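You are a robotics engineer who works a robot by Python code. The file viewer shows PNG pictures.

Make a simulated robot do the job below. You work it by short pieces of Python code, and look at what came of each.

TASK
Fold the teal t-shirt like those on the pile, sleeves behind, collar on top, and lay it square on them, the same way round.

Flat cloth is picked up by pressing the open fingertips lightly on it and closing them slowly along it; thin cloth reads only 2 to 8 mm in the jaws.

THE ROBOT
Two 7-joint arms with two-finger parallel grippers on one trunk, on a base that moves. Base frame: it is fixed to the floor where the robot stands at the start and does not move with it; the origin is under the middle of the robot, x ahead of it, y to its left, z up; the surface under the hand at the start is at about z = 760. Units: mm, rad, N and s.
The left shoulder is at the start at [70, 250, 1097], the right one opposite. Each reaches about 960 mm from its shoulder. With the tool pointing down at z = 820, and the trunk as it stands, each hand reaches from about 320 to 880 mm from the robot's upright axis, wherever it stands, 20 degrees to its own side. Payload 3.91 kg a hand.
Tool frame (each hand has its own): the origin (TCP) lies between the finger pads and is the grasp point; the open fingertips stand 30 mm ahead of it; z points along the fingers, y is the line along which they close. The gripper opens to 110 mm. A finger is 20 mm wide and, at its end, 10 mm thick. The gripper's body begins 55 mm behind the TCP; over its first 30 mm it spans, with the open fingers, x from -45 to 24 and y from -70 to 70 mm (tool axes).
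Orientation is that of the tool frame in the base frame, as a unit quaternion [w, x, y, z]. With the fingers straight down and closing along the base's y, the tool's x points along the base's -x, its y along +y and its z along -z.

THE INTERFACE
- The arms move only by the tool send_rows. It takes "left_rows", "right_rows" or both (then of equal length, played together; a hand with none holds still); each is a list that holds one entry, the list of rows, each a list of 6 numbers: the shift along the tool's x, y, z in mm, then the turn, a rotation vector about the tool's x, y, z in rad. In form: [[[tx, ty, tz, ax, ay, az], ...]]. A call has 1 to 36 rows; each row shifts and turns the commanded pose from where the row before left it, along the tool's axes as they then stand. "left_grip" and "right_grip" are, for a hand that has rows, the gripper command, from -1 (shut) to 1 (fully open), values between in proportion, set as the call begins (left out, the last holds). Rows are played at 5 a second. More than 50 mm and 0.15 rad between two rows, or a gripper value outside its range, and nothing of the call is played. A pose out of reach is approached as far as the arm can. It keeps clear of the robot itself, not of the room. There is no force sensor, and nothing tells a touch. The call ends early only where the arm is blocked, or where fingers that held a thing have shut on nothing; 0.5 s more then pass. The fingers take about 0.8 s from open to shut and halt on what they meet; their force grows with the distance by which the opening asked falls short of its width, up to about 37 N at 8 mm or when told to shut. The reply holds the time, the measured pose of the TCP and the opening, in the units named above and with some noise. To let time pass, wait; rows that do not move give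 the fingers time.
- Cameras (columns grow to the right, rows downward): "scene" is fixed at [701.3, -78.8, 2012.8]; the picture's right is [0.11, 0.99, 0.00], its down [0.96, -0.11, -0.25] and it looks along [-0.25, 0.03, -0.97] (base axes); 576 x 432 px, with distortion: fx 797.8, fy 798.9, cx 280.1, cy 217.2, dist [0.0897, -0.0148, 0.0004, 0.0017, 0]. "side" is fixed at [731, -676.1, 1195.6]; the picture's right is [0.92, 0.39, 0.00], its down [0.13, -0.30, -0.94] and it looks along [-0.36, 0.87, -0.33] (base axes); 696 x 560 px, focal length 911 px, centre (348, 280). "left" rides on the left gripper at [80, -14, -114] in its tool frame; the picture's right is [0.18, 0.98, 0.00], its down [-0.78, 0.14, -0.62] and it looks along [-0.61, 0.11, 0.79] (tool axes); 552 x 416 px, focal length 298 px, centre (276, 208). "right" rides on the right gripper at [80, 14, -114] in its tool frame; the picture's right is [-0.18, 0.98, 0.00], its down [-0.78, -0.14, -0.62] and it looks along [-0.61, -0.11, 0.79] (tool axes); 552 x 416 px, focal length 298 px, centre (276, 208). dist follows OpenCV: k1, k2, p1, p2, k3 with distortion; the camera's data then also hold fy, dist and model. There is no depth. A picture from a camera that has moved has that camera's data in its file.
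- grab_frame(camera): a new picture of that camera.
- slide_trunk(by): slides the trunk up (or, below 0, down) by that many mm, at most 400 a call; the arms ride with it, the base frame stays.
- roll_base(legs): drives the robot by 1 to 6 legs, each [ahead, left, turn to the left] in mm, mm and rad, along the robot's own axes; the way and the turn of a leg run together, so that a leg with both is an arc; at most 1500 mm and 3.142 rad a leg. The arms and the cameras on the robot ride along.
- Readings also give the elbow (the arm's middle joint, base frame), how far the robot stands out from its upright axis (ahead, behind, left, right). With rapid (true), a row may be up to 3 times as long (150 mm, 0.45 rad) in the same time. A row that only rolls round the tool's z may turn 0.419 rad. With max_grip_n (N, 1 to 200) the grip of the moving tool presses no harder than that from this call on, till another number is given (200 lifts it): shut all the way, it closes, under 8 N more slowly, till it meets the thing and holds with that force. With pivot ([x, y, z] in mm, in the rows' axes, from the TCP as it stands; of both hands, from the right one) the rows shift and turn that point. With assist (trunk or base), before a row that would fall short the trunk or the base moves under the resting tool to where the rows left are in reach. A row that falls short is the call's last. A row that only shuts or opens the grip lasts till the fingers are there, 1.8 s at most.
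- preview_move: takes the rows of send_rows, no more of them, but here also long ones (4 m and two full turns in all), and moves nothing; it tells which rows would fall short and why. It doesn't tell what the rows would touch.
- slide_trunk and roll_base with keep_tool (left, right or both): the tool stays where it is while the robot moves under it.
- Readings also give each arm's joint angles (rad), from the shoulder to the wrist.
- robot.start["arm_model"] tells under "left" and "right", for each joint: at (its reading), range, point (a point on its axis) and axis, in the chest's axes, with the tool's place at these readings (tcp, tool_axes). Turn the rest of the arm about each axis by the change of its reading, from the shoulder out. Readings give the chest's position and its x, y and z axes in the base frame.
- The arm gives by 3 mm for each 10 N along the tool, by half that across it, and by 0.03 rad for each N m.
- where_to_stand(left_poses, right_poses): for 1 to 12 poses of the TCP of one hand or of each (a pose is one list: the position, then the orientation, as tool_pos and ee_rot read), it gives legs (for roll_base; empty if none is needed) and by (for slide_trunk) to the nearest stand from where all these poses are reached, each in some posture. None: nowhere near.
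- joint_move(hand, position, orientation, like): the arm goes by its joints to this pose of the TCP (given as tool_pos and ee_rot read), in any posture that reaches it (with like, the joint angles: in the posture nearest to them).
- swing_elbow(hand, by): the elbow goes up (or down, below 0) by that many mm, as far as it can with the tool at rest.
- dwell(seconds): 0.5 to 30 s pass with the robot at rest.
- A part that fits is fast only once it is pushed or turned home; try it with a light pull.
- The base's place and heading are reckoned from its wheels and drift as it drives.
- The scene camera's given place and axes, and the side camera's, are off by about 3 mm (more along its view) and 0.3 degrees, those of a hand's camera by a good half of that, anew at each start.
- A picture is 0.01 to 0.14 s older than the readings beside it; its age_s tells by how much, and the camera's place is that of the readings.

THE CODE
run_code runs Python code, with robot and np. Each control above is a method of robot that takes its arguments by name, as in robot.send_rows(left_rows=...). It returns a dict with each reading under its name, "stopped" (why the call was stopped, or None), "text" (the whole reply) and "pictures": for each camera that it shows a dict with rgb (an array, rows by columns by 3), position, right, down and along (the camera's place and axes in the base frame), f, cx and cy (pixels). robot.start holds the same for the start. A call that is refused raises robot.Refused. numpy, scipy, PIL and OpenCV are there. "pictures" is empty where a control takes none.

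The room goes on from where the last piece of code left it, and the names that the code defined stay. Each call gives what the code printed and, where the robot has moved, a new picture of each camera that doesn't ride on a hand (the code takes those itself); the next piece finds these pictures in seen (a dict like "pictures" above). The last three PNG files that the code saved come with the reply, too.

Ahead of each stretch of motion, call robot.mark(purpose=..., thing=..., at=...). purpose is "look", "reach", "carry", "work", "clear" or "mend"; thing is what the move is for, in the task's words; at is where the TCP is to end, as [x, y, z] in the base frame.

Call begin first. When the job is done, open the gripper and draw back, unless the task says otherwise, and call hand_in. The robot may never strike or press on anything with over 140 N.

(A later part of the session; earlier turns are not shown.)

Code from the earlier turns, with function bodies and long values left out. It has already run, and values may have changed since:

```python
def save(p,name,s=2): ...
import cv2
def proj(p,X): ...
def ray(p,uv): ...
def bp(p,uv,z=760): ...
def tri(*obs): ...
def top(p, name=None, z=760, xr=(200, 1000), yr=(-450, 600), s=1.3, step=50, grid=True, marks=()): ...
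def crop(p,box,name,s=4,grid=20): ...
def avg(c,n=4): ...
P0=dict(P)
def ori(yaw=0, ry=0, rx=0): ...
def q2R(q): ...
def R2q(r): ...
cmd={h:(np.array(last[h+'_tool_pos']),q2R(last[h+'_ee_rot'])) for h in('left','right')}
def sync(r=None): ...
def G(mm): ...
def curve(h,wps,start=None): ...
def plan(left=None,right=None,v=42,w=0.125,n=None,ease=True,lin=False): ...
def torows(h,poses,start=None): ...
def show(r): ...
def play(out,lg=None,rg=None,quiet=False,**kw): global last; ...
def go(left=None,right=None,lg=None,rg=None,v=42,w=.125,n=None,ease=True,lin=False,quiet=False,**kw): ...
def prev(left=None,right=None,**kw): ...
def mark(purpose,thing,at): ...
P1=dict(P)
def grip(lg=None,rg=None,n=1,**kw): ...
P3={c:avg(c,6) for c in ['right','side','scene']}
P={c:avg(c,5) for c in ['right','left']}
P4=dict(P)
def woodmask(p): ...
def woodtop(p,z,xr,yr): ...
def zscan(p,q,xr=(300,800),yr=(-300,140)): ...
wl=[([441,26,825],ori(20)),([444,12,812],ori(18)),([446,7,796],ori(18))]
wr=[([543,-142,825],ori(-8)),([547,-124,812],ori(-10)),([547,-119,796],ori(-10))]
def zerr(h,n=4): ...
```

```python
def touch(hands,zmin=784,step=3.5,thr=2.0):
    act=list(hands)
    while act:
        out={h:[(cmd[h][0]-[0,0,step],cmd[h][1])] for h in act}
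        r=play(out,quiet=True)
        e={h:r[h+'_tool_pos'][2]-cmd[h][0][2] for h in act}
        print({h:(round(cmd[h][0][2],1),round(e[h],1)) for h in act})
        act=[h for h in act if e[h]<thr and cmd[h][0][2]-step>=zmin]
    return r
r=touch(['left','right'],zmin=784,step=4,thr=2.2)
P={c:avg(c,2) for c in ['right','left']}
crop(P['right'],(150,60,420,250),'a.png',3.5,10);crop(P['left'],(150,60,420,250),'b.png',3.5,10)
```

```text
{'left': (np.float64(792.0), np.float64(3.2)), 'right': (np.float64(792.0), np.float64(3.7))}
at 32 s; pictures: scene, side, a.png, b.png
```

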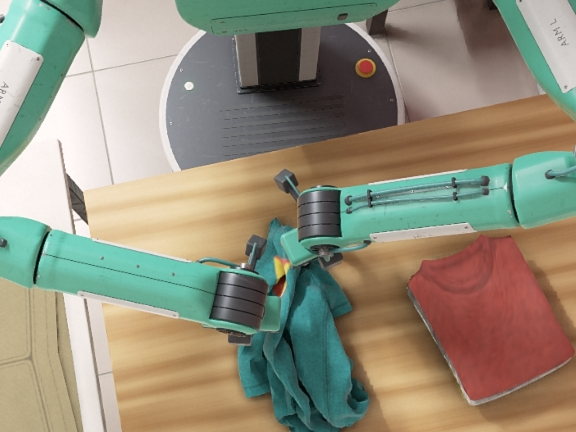

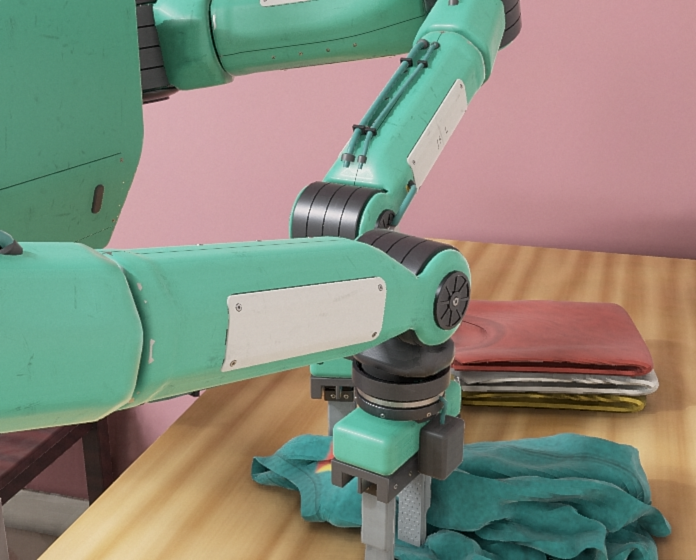

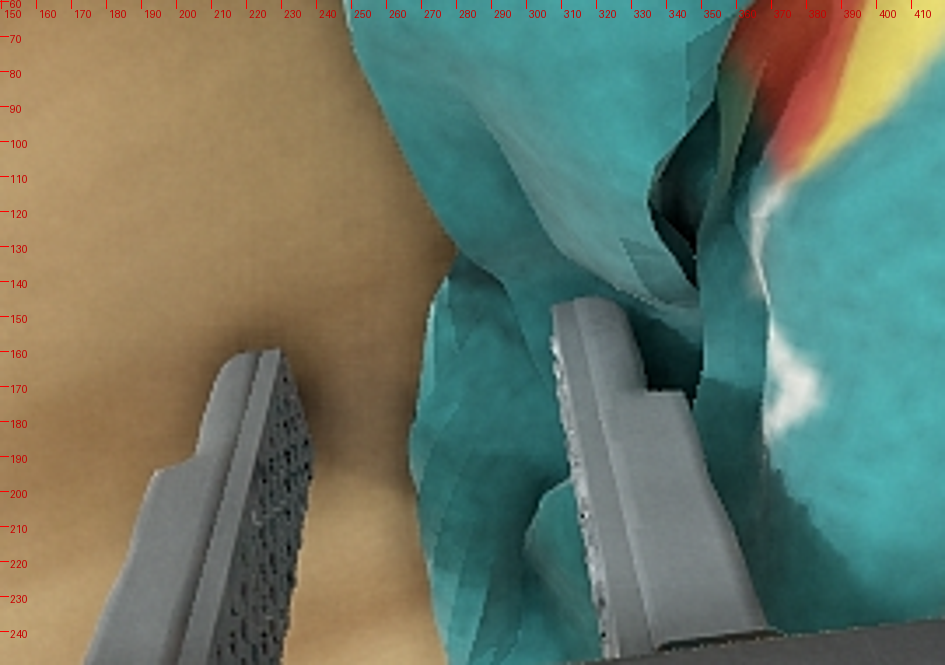

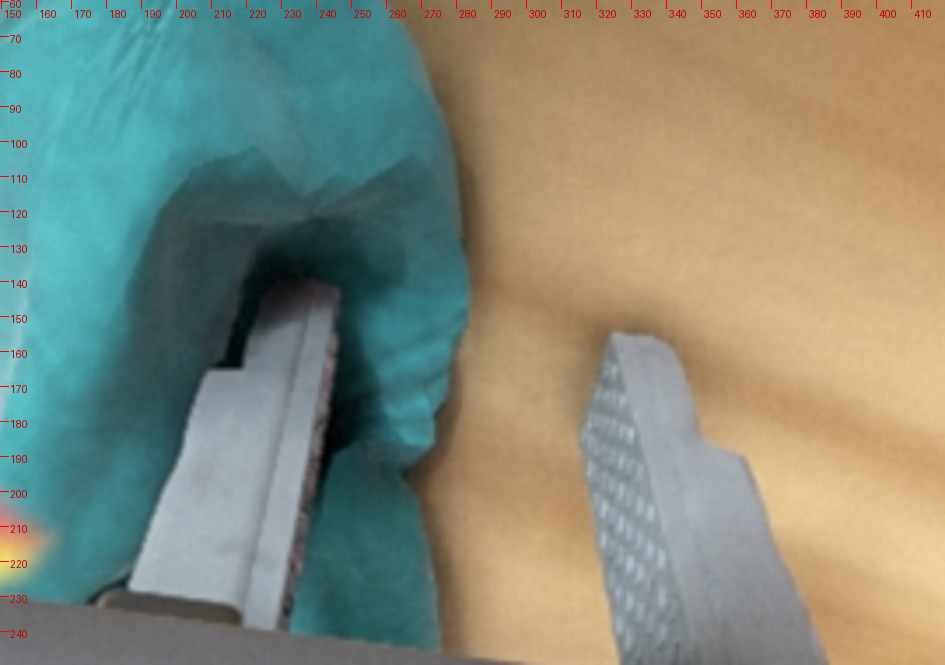

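```python
for g in (26,13,0):
    r=grip(g,g,quiet=(g>0))
P={c:avg(c,2) for c in ['right','left']}
crop(P['right'],(150,60,420,250),'a.png',3.5,10);crop(P['left'],(150,60,420,250),'b.png',3.5,10)
```

```text
t 38.4 stopped: None
  left [444.8, 6.9, 795.0] gap 2.9 err [-1.2 -0.1  3. ] 0.006 elbow [456.0, 336.0, 1155.9] q [1.75, 0.26, -2.06, 1.98, 1.55, -1.1, 2.0]
  right [545.9, -117.5, 795.6] gap 3.5 err [-1.1  1.5  3.6] 0.003 elbow [409.9, -457.0, 1054.9] q [1.46, 0.59, -1.72, 1.83, -1.72, 1.39, -1.71]
at 38 s; pictures: scene, side, a.png, b.png
```

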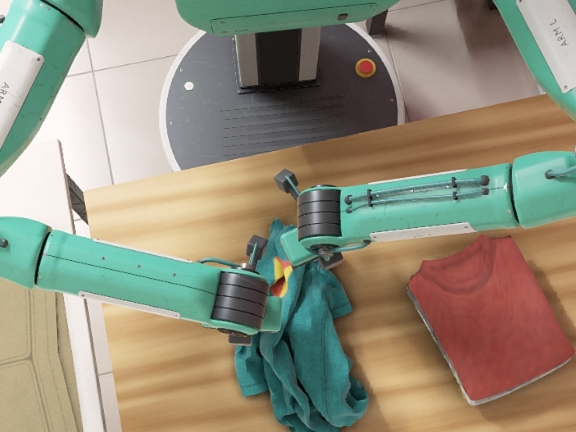

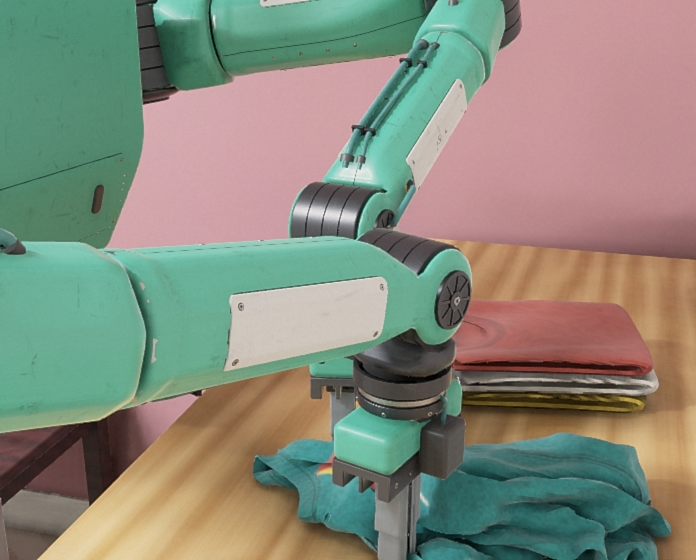

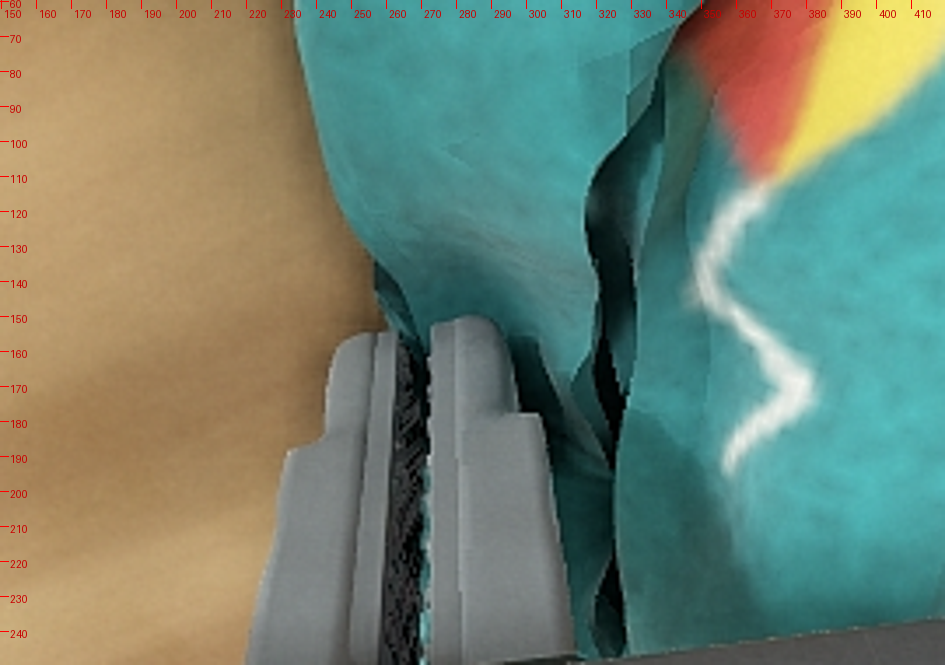

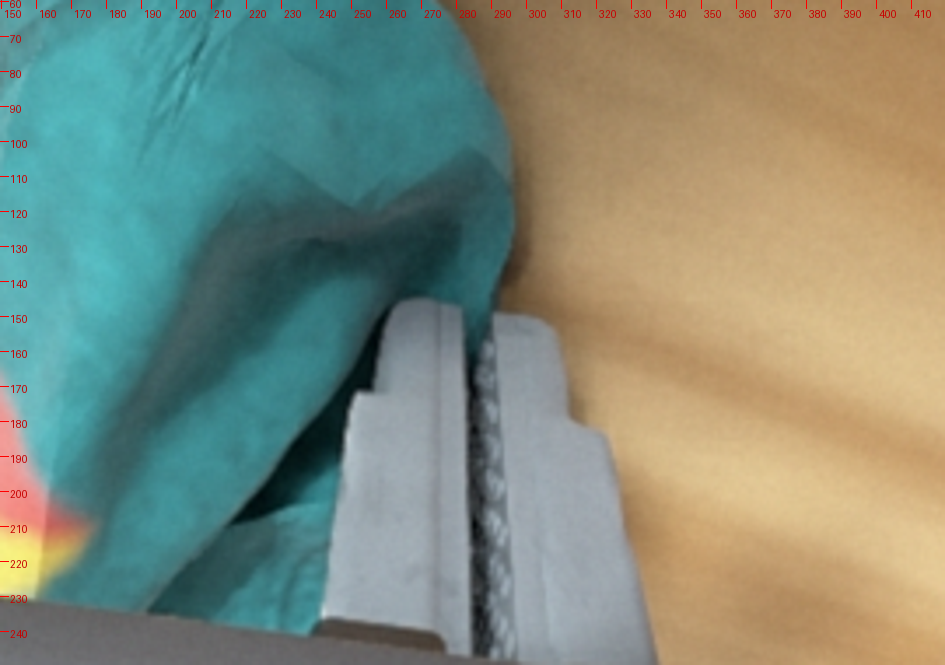

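```python
wl=[([452,12,850],ori(20)),([490,25,1020],ori(45)),([520,30,1230],ori(72))]
wr=[([545,-128,850],ori(-14)),([530,-185,1020],ori(-42)),([520,-212,1230],ori(-72))]
prev(left=wl,right=wr)
mark('work','teal t-shirt (hang it by the shoulders)',[520,-212,1230])
r=go(left=wl,right=wr,v=36)
print(r['text'])
P={c:avg(c,1) for c in ['right','left']}
save(P['right'],'a.png',1.8);save(P['left'],'b.png',1.8)
```

```text
12 rows: every row is in reach
t 42.2 stopped: None
  left [518.7, 30.1, 1230.4] gap 2.9 err [-1.3  0.1  0.4] 0.004 elbow [349.9, 358.1, 1361.9] q [2.34, 0.32, -1.76, 1.49, 2.29, -1.7, 2.4]
  right [519.2, -212.2, 1230.6] gap 1.9 err [-0.8 -0.2  0.6] 0.007 elbow [305.0, -495.0, 1308.9] q [2.32, 0.71, -1.73, 1.65, -0.97, 1.85, -0.91]
t: 42.2
left_tool_pos: [518.7, 30.1, 1230.4]
left_ee_rot: [-0.002, -0.588, 0.809, 0.001]
left_finger_gap: 2.9
left_joint angles: [2.339, 0.321, -1.763, 1.494, 2.286, -1.7, 2.405]
left_elbow: [349.9, 358.1, 1361.9]
right_tool_pos: [519.2, -212.2, 1230.6]
right_ee_rot: [-0.002, 0.586, 0.811, 0.001]
right_finger_gap: 1.9
right_joint angles: [2.316, 0.709, -1.73, 1.649, -0.974, 1.848, -0.909]
right_elbow: [305.0, -495.0, 1308.9]
left joints allow a turn about the tool's z of: [5.585, -1.047]
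right joints allow a turn about the tool's z of: [4.189, -2.094]
trunk travel left (down, up): [-532.0, 408.0]
robot x, y, heading: [-1.2, -1.5, 0.002]
stands out: [580.0, 290.0, 430.0, 570.0]
chest position: [4.0, -0.9, 1096.5]
chest axes: [[1.0, 0.0, -0.0038], [0.0, 1.0, 0.0007], [0.0038, -0.0007, 1.0]]
at 43 s; pictures: scene, side, a.png, b.png
```

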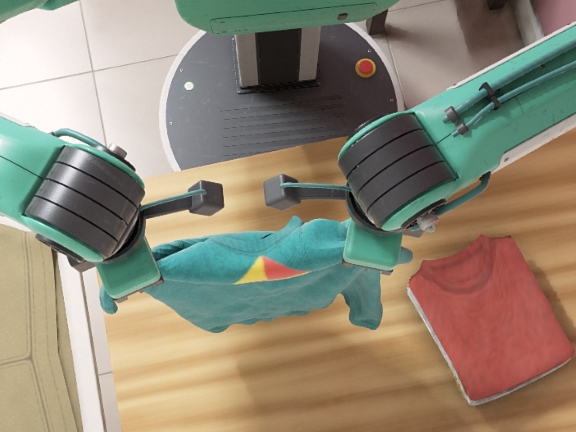

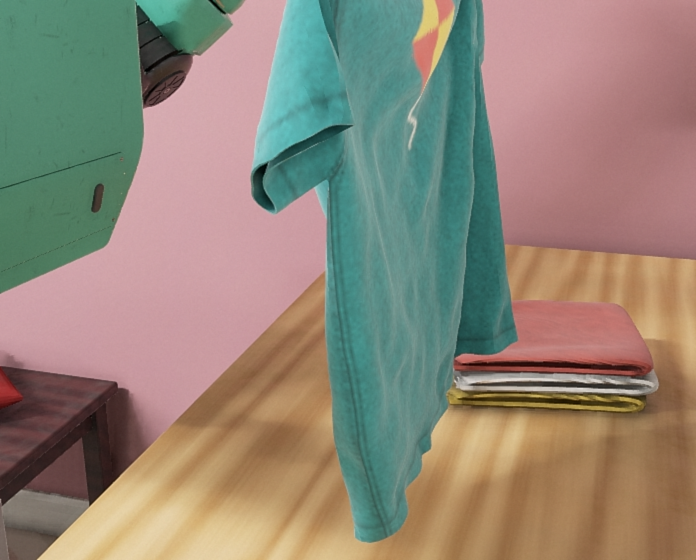

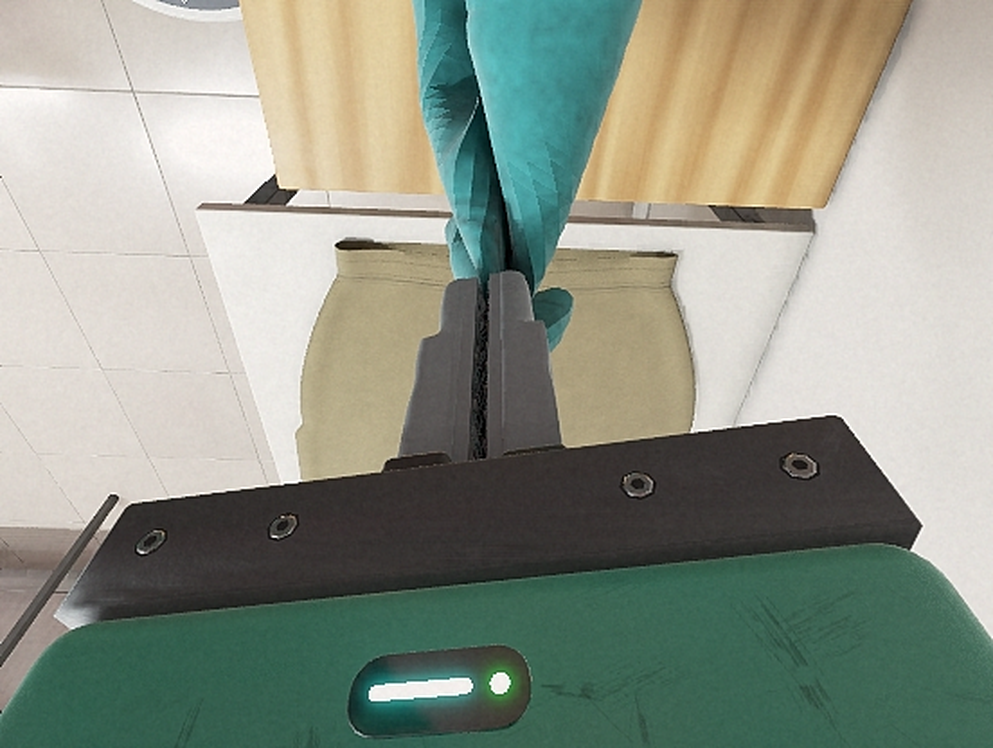

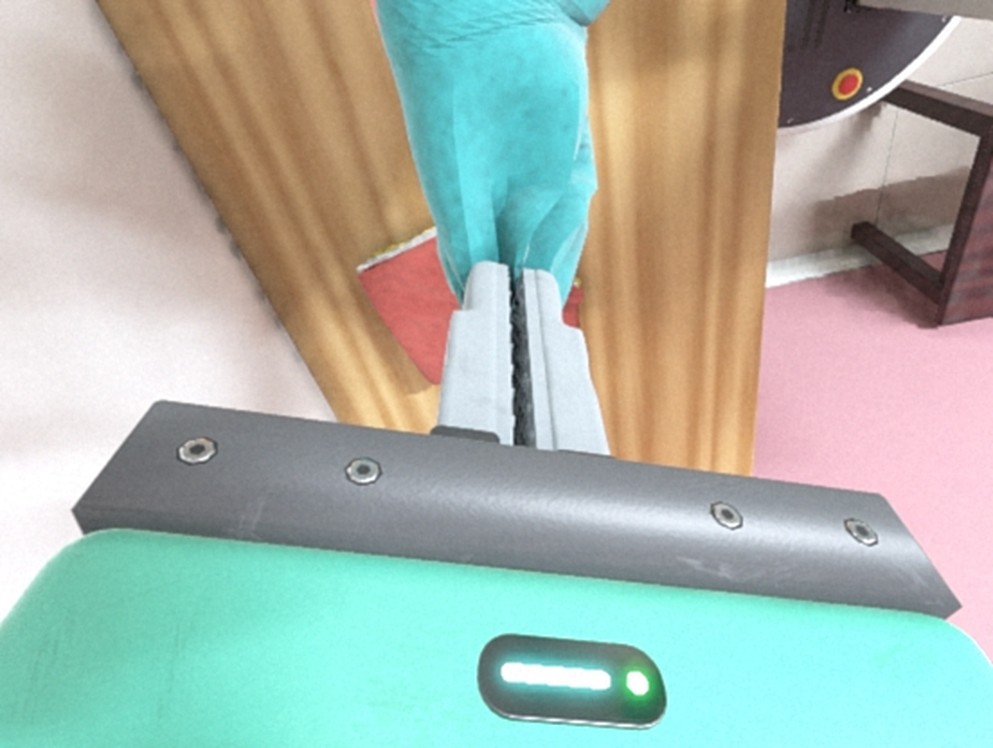

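```python
P={c:avg(c,1) for c in ['scene','side']}
crop(P['scene'],(90,170,430,350),'a.png',4,10);crop(P['side'],(230,0,560,560),'b.png',2,20)
def bpy(p,uv,y):
    d=ray(p,uv); return p['position']+d*(y-p['position'][1])/d[1]
print(tri((P['scene'],(217,331)),(P['side'],(375,541))),tri((P['scene'],(375,328)),(P['side'],(505,350))))
```

```text
(array([ 544.6, -159.6,  807.9]), [8.243453558559697, 8.243453558559775]) (array([576.2,  70.1, 868.8]), [4.764845227143186, 4.764845227143163])
at 45 s; pictures: a.png, b.png
```

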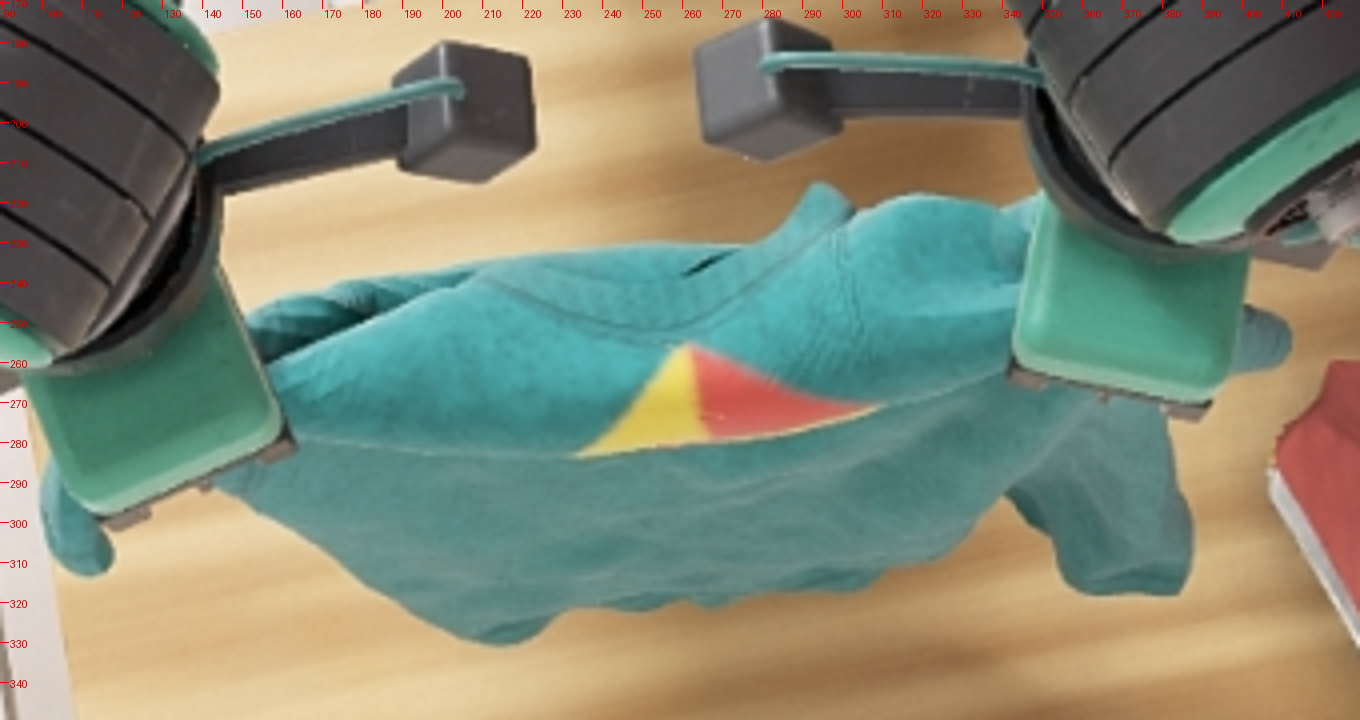

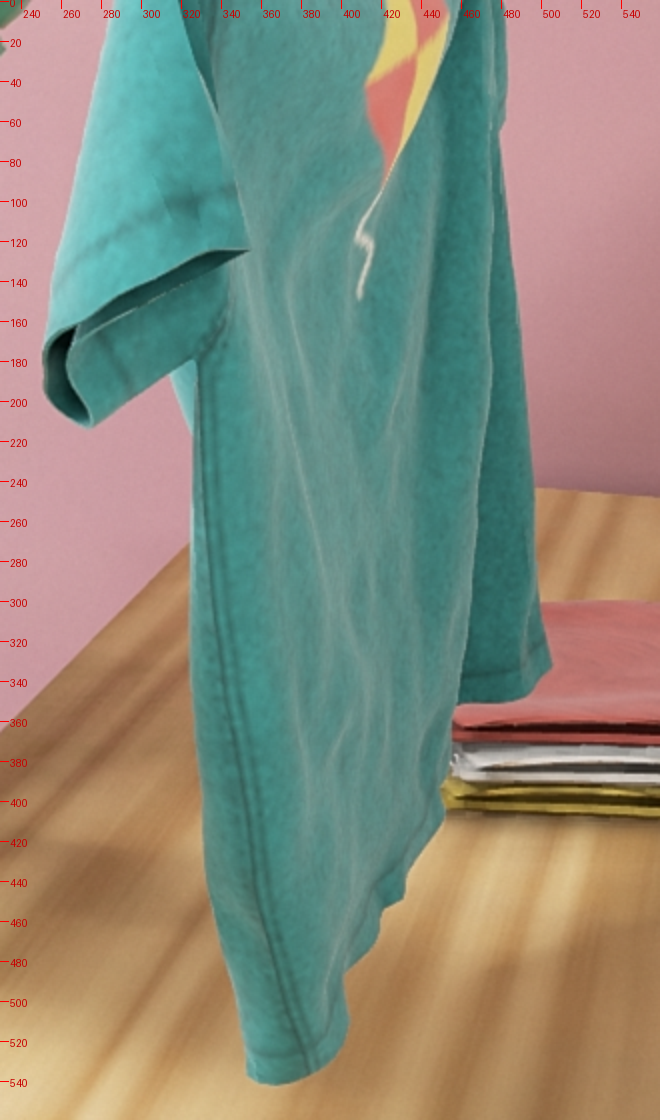

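```python
wr=[([400,-203,1240],ori(-72)),([305,-202,1220],ori(-72)),([345,-202,1170],ori(-72,3)),([520,-202,1005],ori(-74,14)),([690,-202,840],ori(-76,24)),([735,-202,800],ori(-76,25))]
wl=[([400,40,1200],ori(72)),([305,41,1175],ori(72)),([340,41,1127],ori(72,3)),([500,41,972],ori(74,14)),([648,41,832],ori(76,24)),([690,41,800],ori(76,25))]
r=prev(left=wl,right=wr,v=38)
```

```text
23 rows: every row is in reach
at 45 s; pictures: scene, side
```

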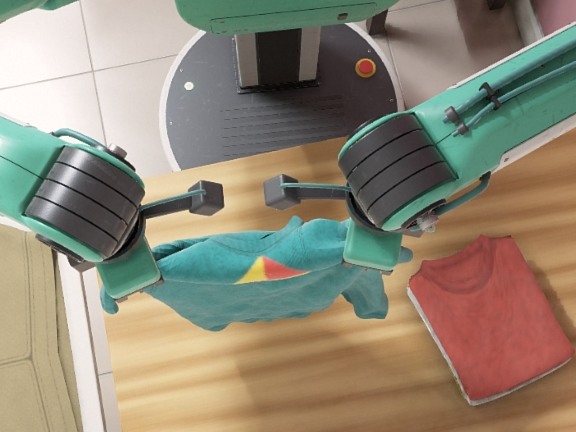

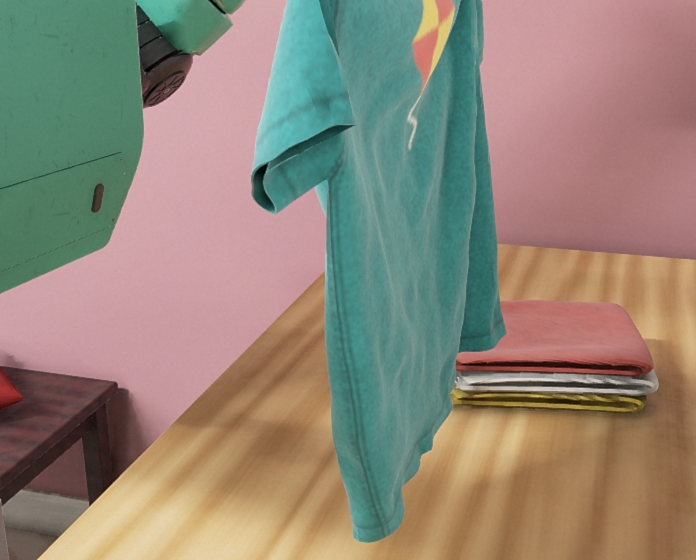

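```python
mark('work','teal t-shirt (lay it face down)',[735,-202,800])
r=go(left=wl[:2],right=wr[:2],v=36)
```

```text
t 47.3 stopped: None
  left [304.1, 42.1, 1174.8] gap 2.9 err [-0.9  1.1 -0.2] 0.002 elbow [290.0, 413.1, 1388.9] q [2.5, 0.47, -1.64, 2.12, 2.47, -1.47, 2.83]
  right [304.9, -201.5, 1221.3] gap 1.9 err [-0.1  0.5  1.3] 0.004 elbow [220.9, -549.0, 1316.0] q [2.54, 0.89, -1.61, 2.17, -0.65, 1.79, -0.51]
at 47 s; pictures: scene, side
```

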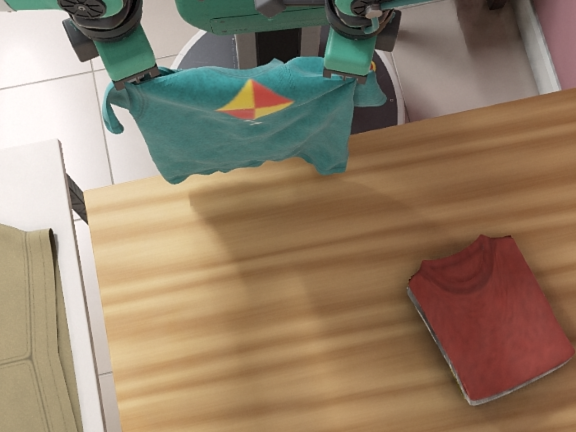

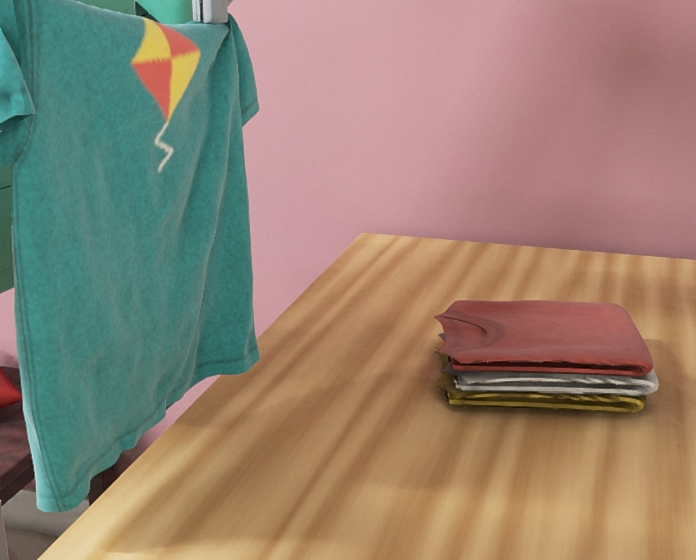

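```python
P5={c:avg(c,3) for c in ['scene','side']}
r=go(left=wl[2:],right=wr[2:],v=38)
P={c:avg(c,3) for c in ['right','left','scene']}
save(P['right'],'a.png',1.5);save(P['left'],'b.png',1.5);top(P['scene'],'c.png',z=768,xr=(250,760),yr=(-350,220),s=2)
```

```text
t 55.4 stopped: None
  left [688.1, 41.7, 800.3] gap 2.9 err [-1.9  0.7  0.3] 0.004 elbow [470.0, 242.1, 1084.0] q [1.56, 0.02, -2.04, 0.73, 2.18, -1.61, 1.94]
  right [734.9, -200.9, 800.8] gap 1.9 err [-0.1  1.1  0.8] 0.004 elbow [466.0, -304.9, 1066.0] q [1.51, 0.18, -1.97, 0.56, -1.1, 1.72, -1.48]
at 56 s; pictures: scene, side, a.png, b.png, c.png
```

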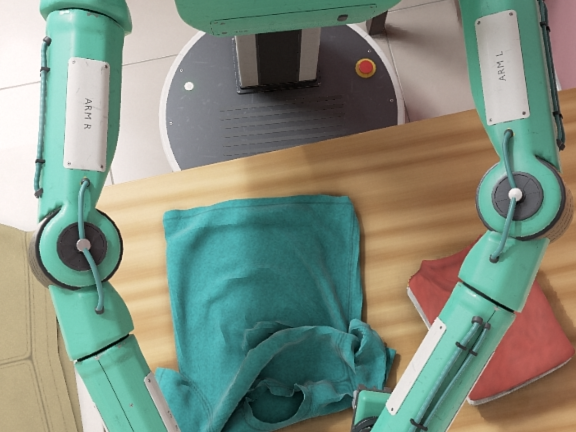

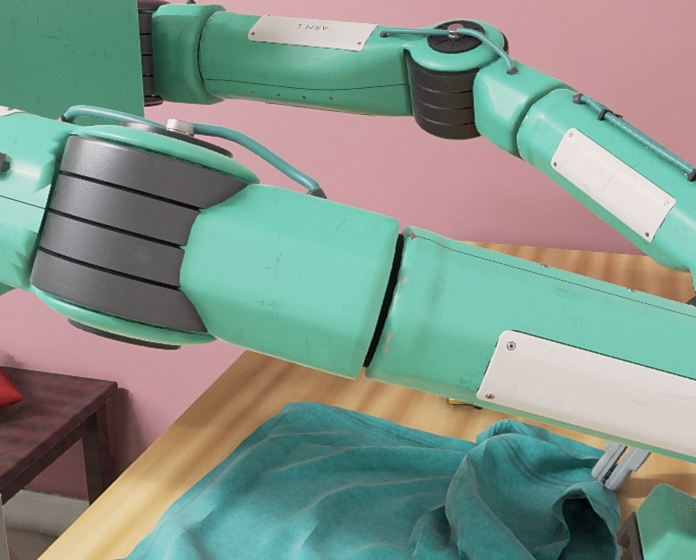

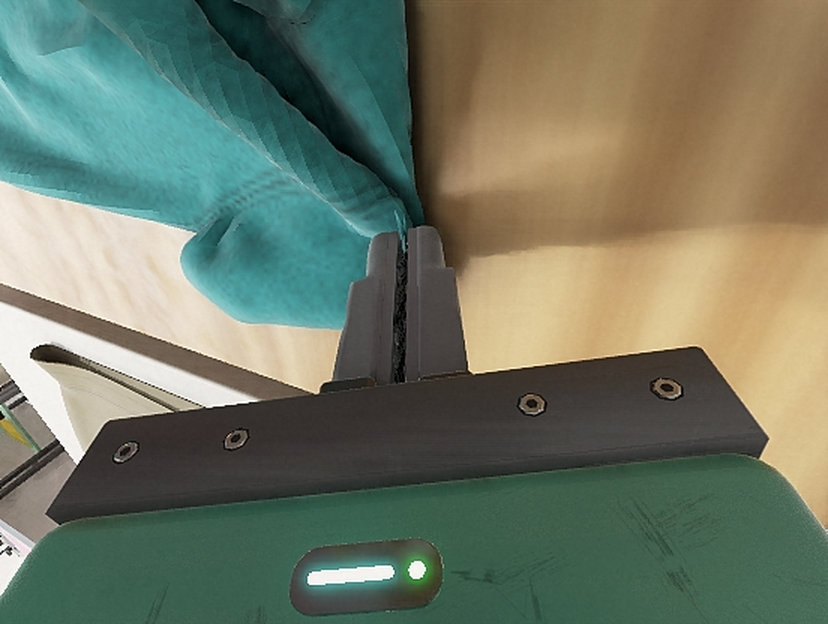

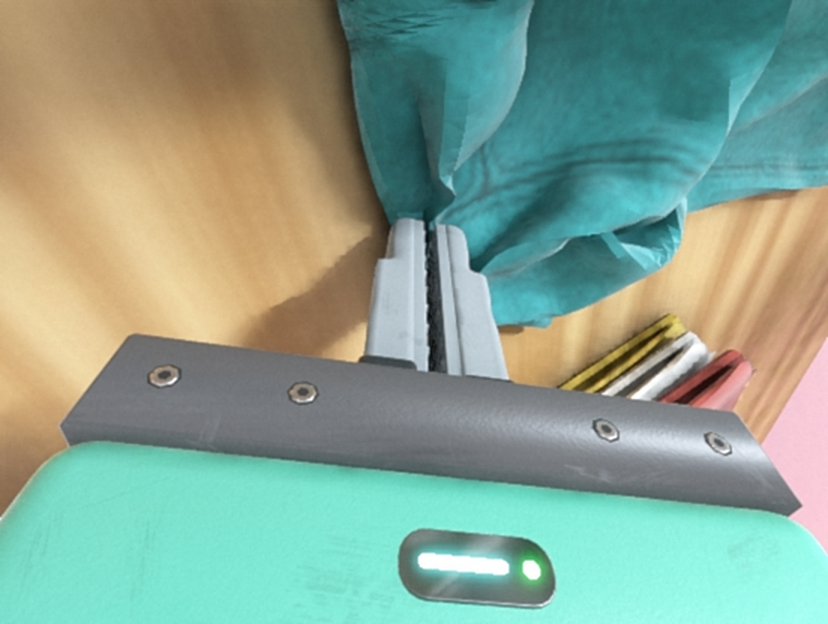

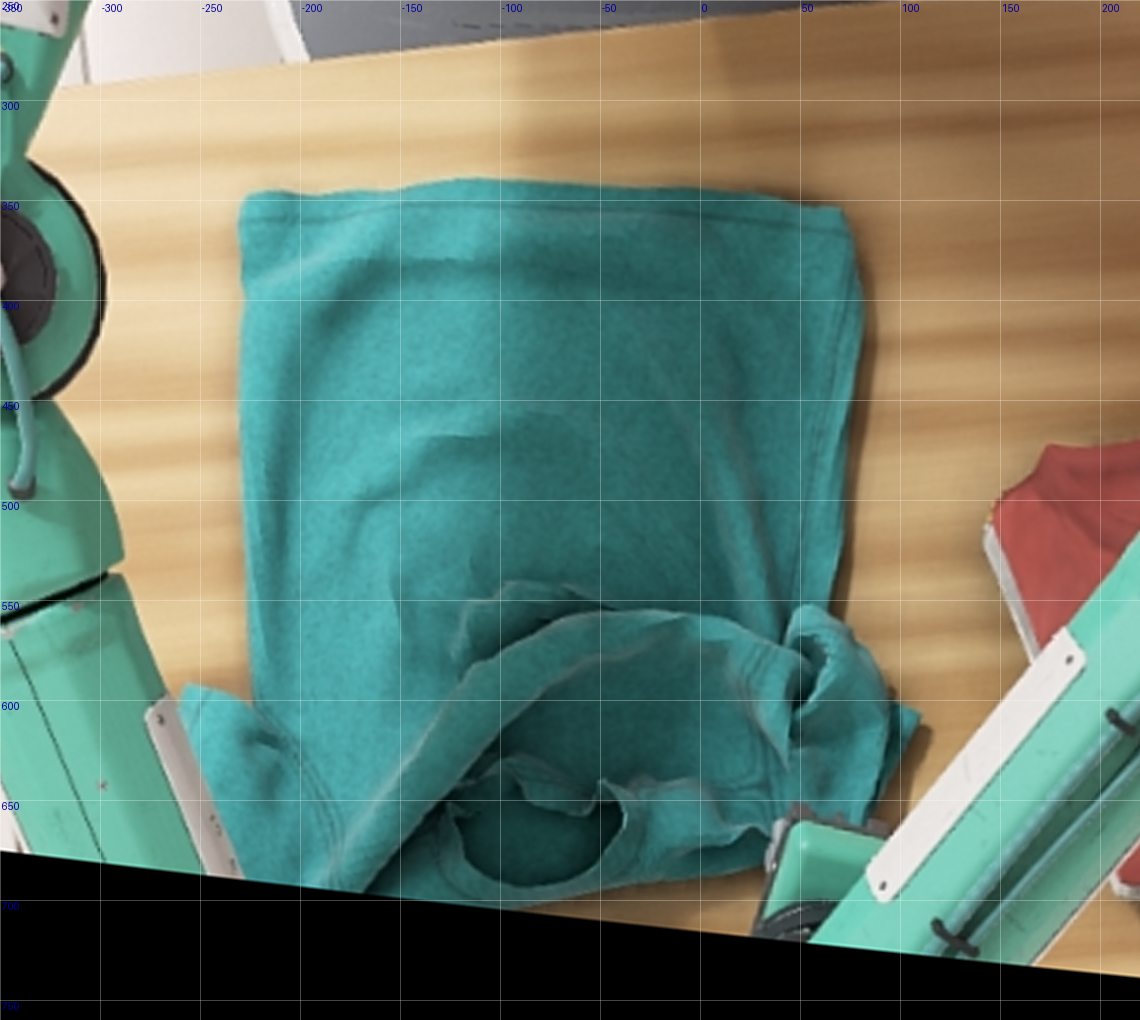

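```python
mark('reach','left shoulder of the teal t-shirt',[635,25,880])
go(left=[([692,41,804],ori(76,25))],lg=24,n=3,quiet=True)
r=go(left=[([700,41,840],ori(76,20)),([670,35,878],ori(80,8)),([635,25,880],ori(84,0))],lg=40,v=32)
P={c:avg(c,4) for c in ['right','left','scene','side']}
crop(P['left'],(90,0,470,240),'a.png',3.5,10);crop(P['side'],(420,390,660,560),'b.png',5,10);top(P['left'],'c.png',z=790,xr=(530,730),yr=(-70,140),s=4.5,step=10)
```

```text
t 58.7 stopped: None
  left [633.2, 24.5, 880.9] gap 40.0 err [-1.8 -0.5  0.9] 0.003 elbow [446.9, 315.9, 1214.2] q [1.9, 0.21, -2.12, 1.45, 1.97, -1.16, 2.53]
  right [734.3, -201.0, 800.9] gap 1.9 err [-0.7  1.   0.9] 0.004 elbow [465.2, -306.1, 1067.0] q [1.51, 0.19, -1.97, 0.56, -1.1, 1.72, -1.48]
at 59 s; pictures: scene, side, a.png, b.png, c.png
```

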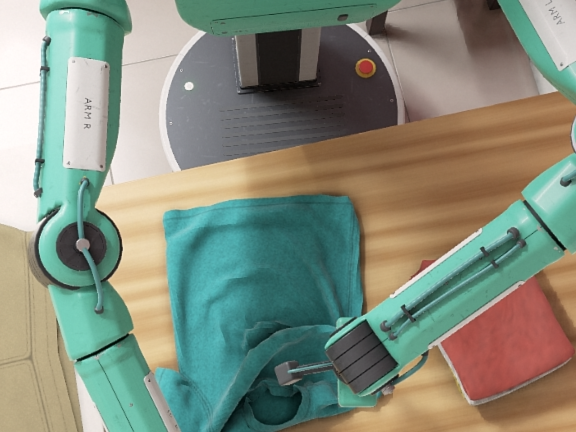

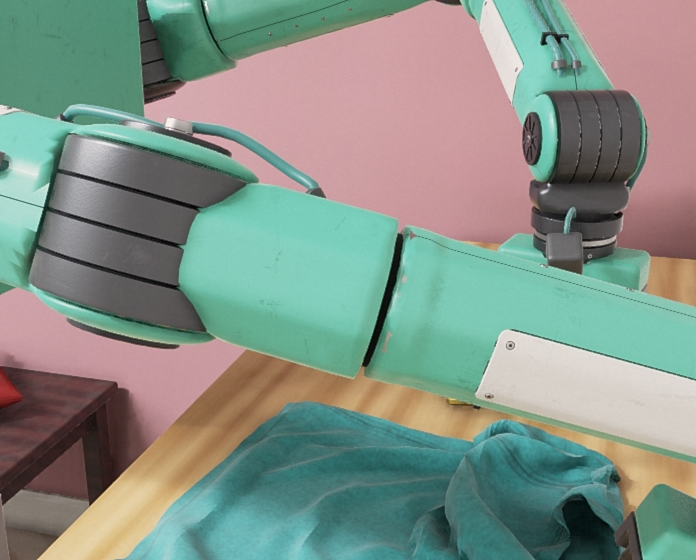

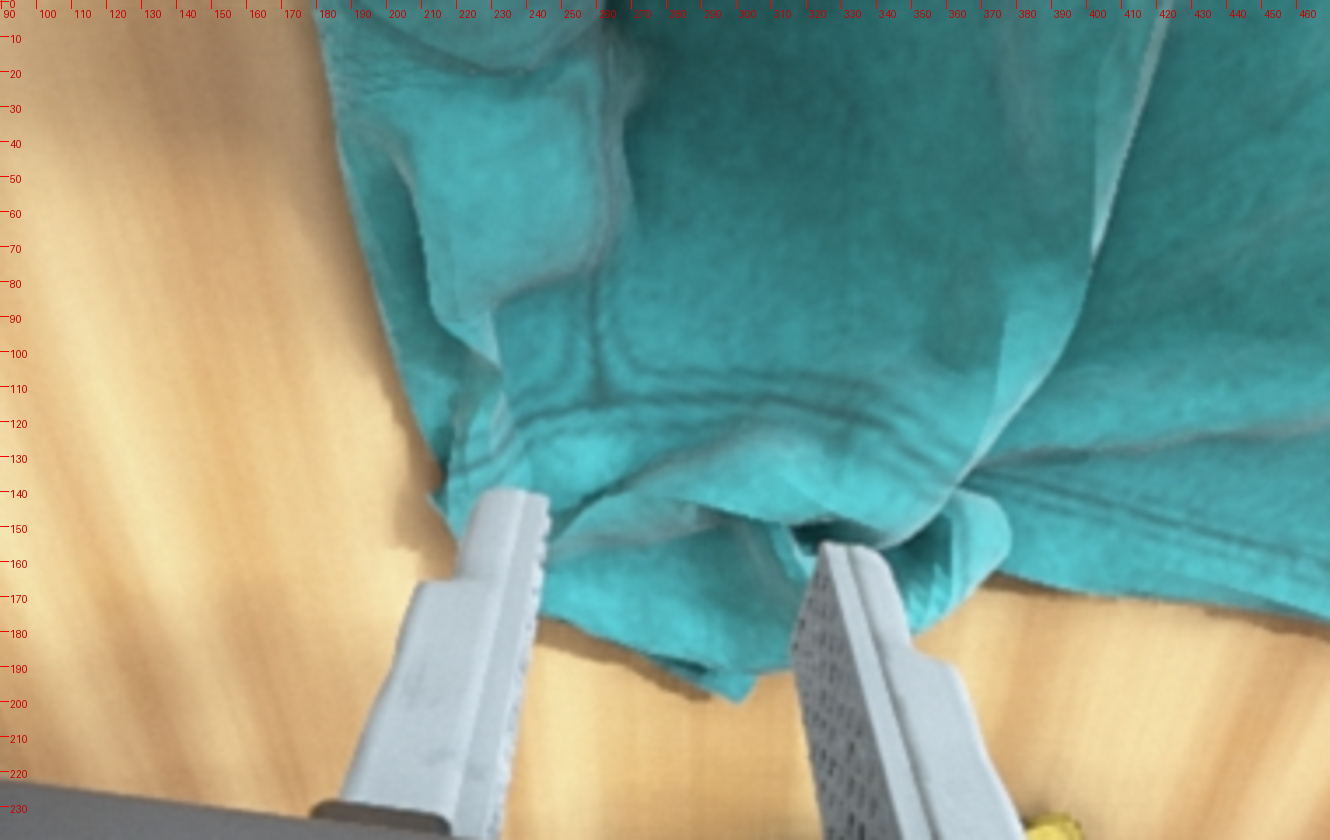

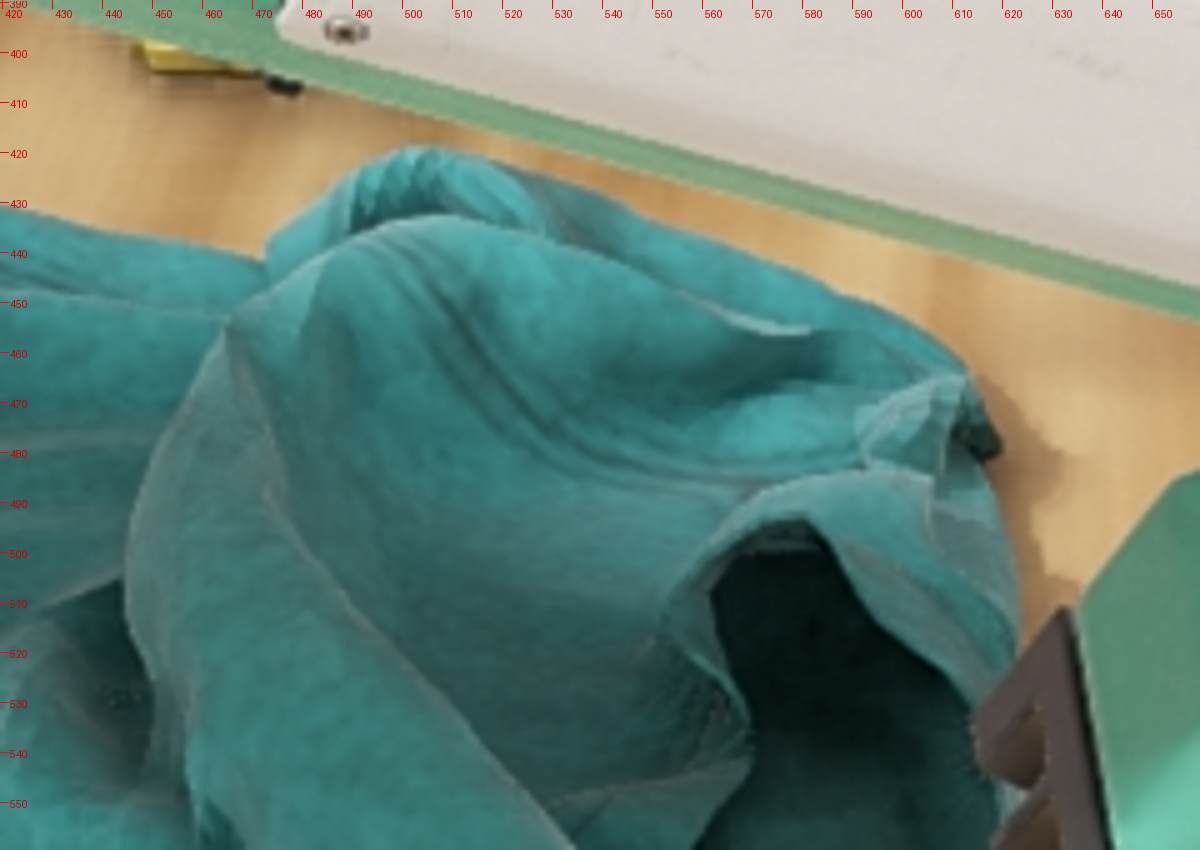

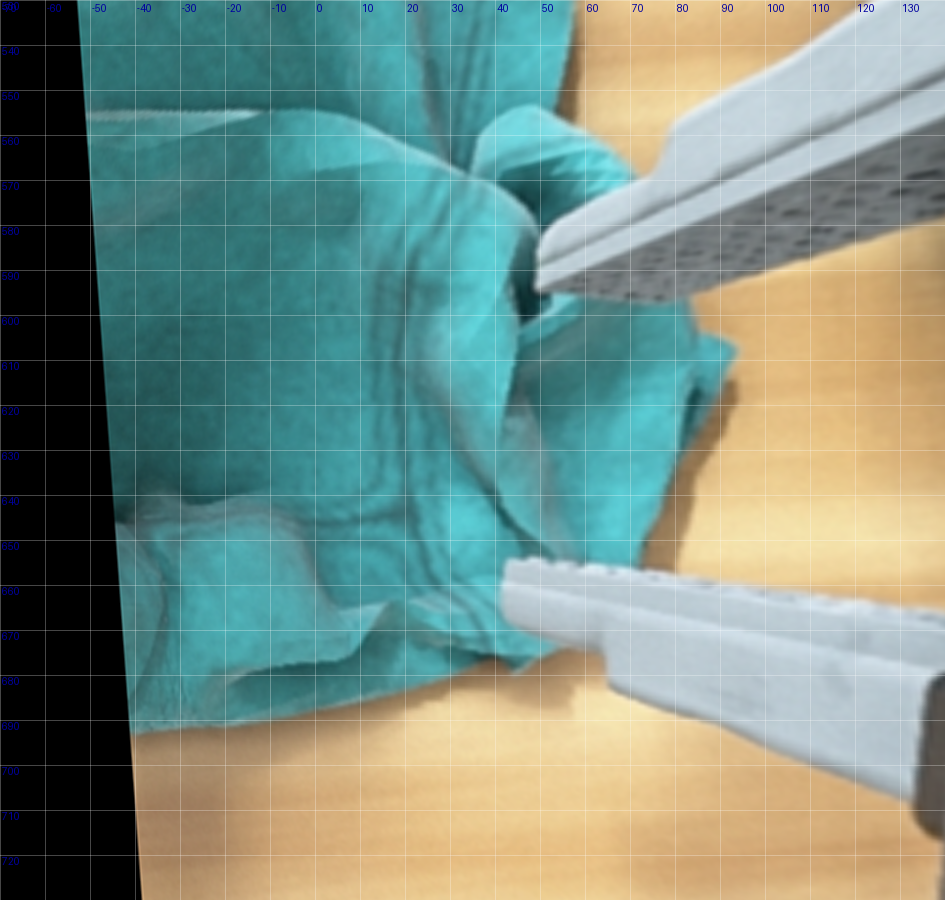

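```python
Lp,Dp,Sp=P['left'],P['side'],P['scene']
print('junction',tri((Lp,(261,115)),(Dp,(570,486))))
print('seam at back',tri((Lp,(320,115)),(Dp,(520,470))),tri((Lp,(345,122)),(Dp,(500,443))))
print('old grip',tri((Lp,(213,141)),(Dp,(619,479))))
for uv in [(560,510),(570,490),(585,486),(600,486)]:
    print(uv,[bpy(Dp,uv,y) for y in (-45,-25,-5)])
save(Lp,'a.png',2)
crop(Sp,(225,330,350,432),'b.png',8,10)
```

```text
junction (array([644.1,  29.3, 769.9]), [0.4230427730934463, 0.42304277309337396])
seam at back (array([601. ,  22.7, 779.4]), [0.02757839505939772, 0.027578395059441523]) (array([585.8,  16.9, 804.5]), [2.4476747421462424, 2.4476747421465284])
old grip (array([681.8,  52.2, 772.8]), [0.20476747536100054, 0.20476747536112125])
(560, 510) [array([647. , -45. , 791.6]), array([644.3, -25. , 778.8]), array([641.7,  -5. , 766. ])]
(570, 490) [array([653.2, -45. , 811.1]), array([650.7, -25. , 799. ]), array([648.2,  -5. , 786.8])]
(585, 486) [array([664.1, -45. , 817.3]), array([661.9, -25. , 805.3]), array([659.8,  -5. , 793.3])]
(600, 486) [array([675.1, -45. , 820. ]), array([673.3, -25. , 808. ]), array([671.5,  -5. , 796.1])]
at 59 s; pictures: a.png, b.png
```

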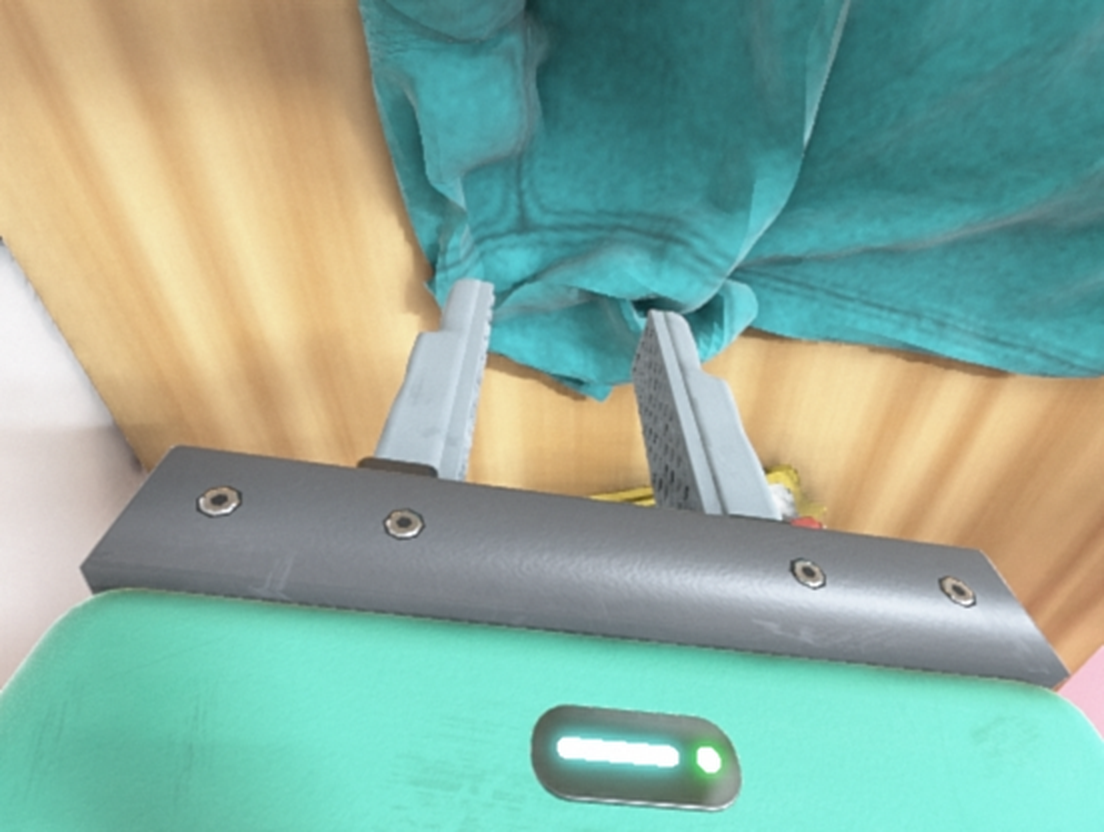

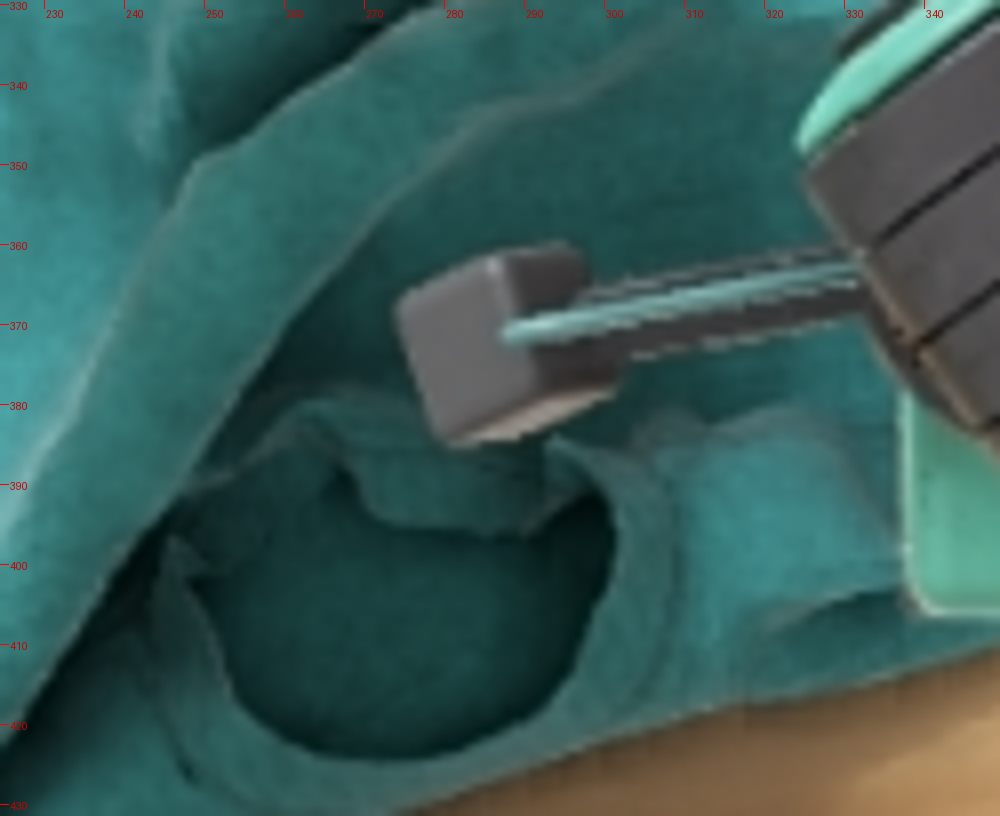

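```python
mark('reach','left shoulder of the teal t-shirt',[643,3,799])
r=go(left=[([642,4,840],ori(86)),([643,3,799],ori(86))],lg=46,v=26)
Pa=avg('left',1)
def close(lg=None,rg=None,steps=(0.55,0.22)):
    # close in steps, slowly
    for s in steps:
        out={h:[cmd[h],cmd[h]] for h,g in(('left',lg),('right',rg)) if g is not None}
        play(out,None if lg is None else max(13,lg*s),None if rg is None else max(13,rg*s),quiet=True)
    return grip(None if lg is None else 0,None if rg is None else 0)
r=close(lg=46,steps=(0.5,))
P={c:avg(c,2) for c in ['left']}
crop(Pa,(90,0,470,240),'a.png',3,10);crop(P['left'],(90,0,470,240),'b.png',3,10)
```

```text
t 60.1 stopped: None
  left [641.6, 2.4, 799.1] gap 45.8 err [-1.4 -0.6  0.1] 0.002 elbow [463.9, 283.0, 1162.0] q [1.76, 0.12, -2.17, 1.35, 1.92, -1.07, 2.58]
  right [734.3, -201.0, 801.0] gap 1.9 err [-0.7  1.   1. ] 0.004 elbow [465.2, -306.1, 1067.0] q [1.51, 0.19, -1.97, 0.56, -1.1, 1.72, -1.48]
t 61.7 stopped: None
  left [641.6, 3.1, 799.3] gap 0.0 err [-1.4  0.1  0.3] 0.003 elbow [464.2, 284.0, 1161.9] q [1.76, 0.13, -2.16, 1.35, 1.92, -1.08, 2.57]
  right [734.3, -201.1, 800.9] gap 1.9 err [-0.7  0.9  0.9] 0.004 elbow [465.2, -306.1, 1067.0] q [1.51, 0.19, -1.97, 0.56, -1.1, 1.72, -1.48]
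at 62 s; pictures: scene, side, a.png, b.png
```

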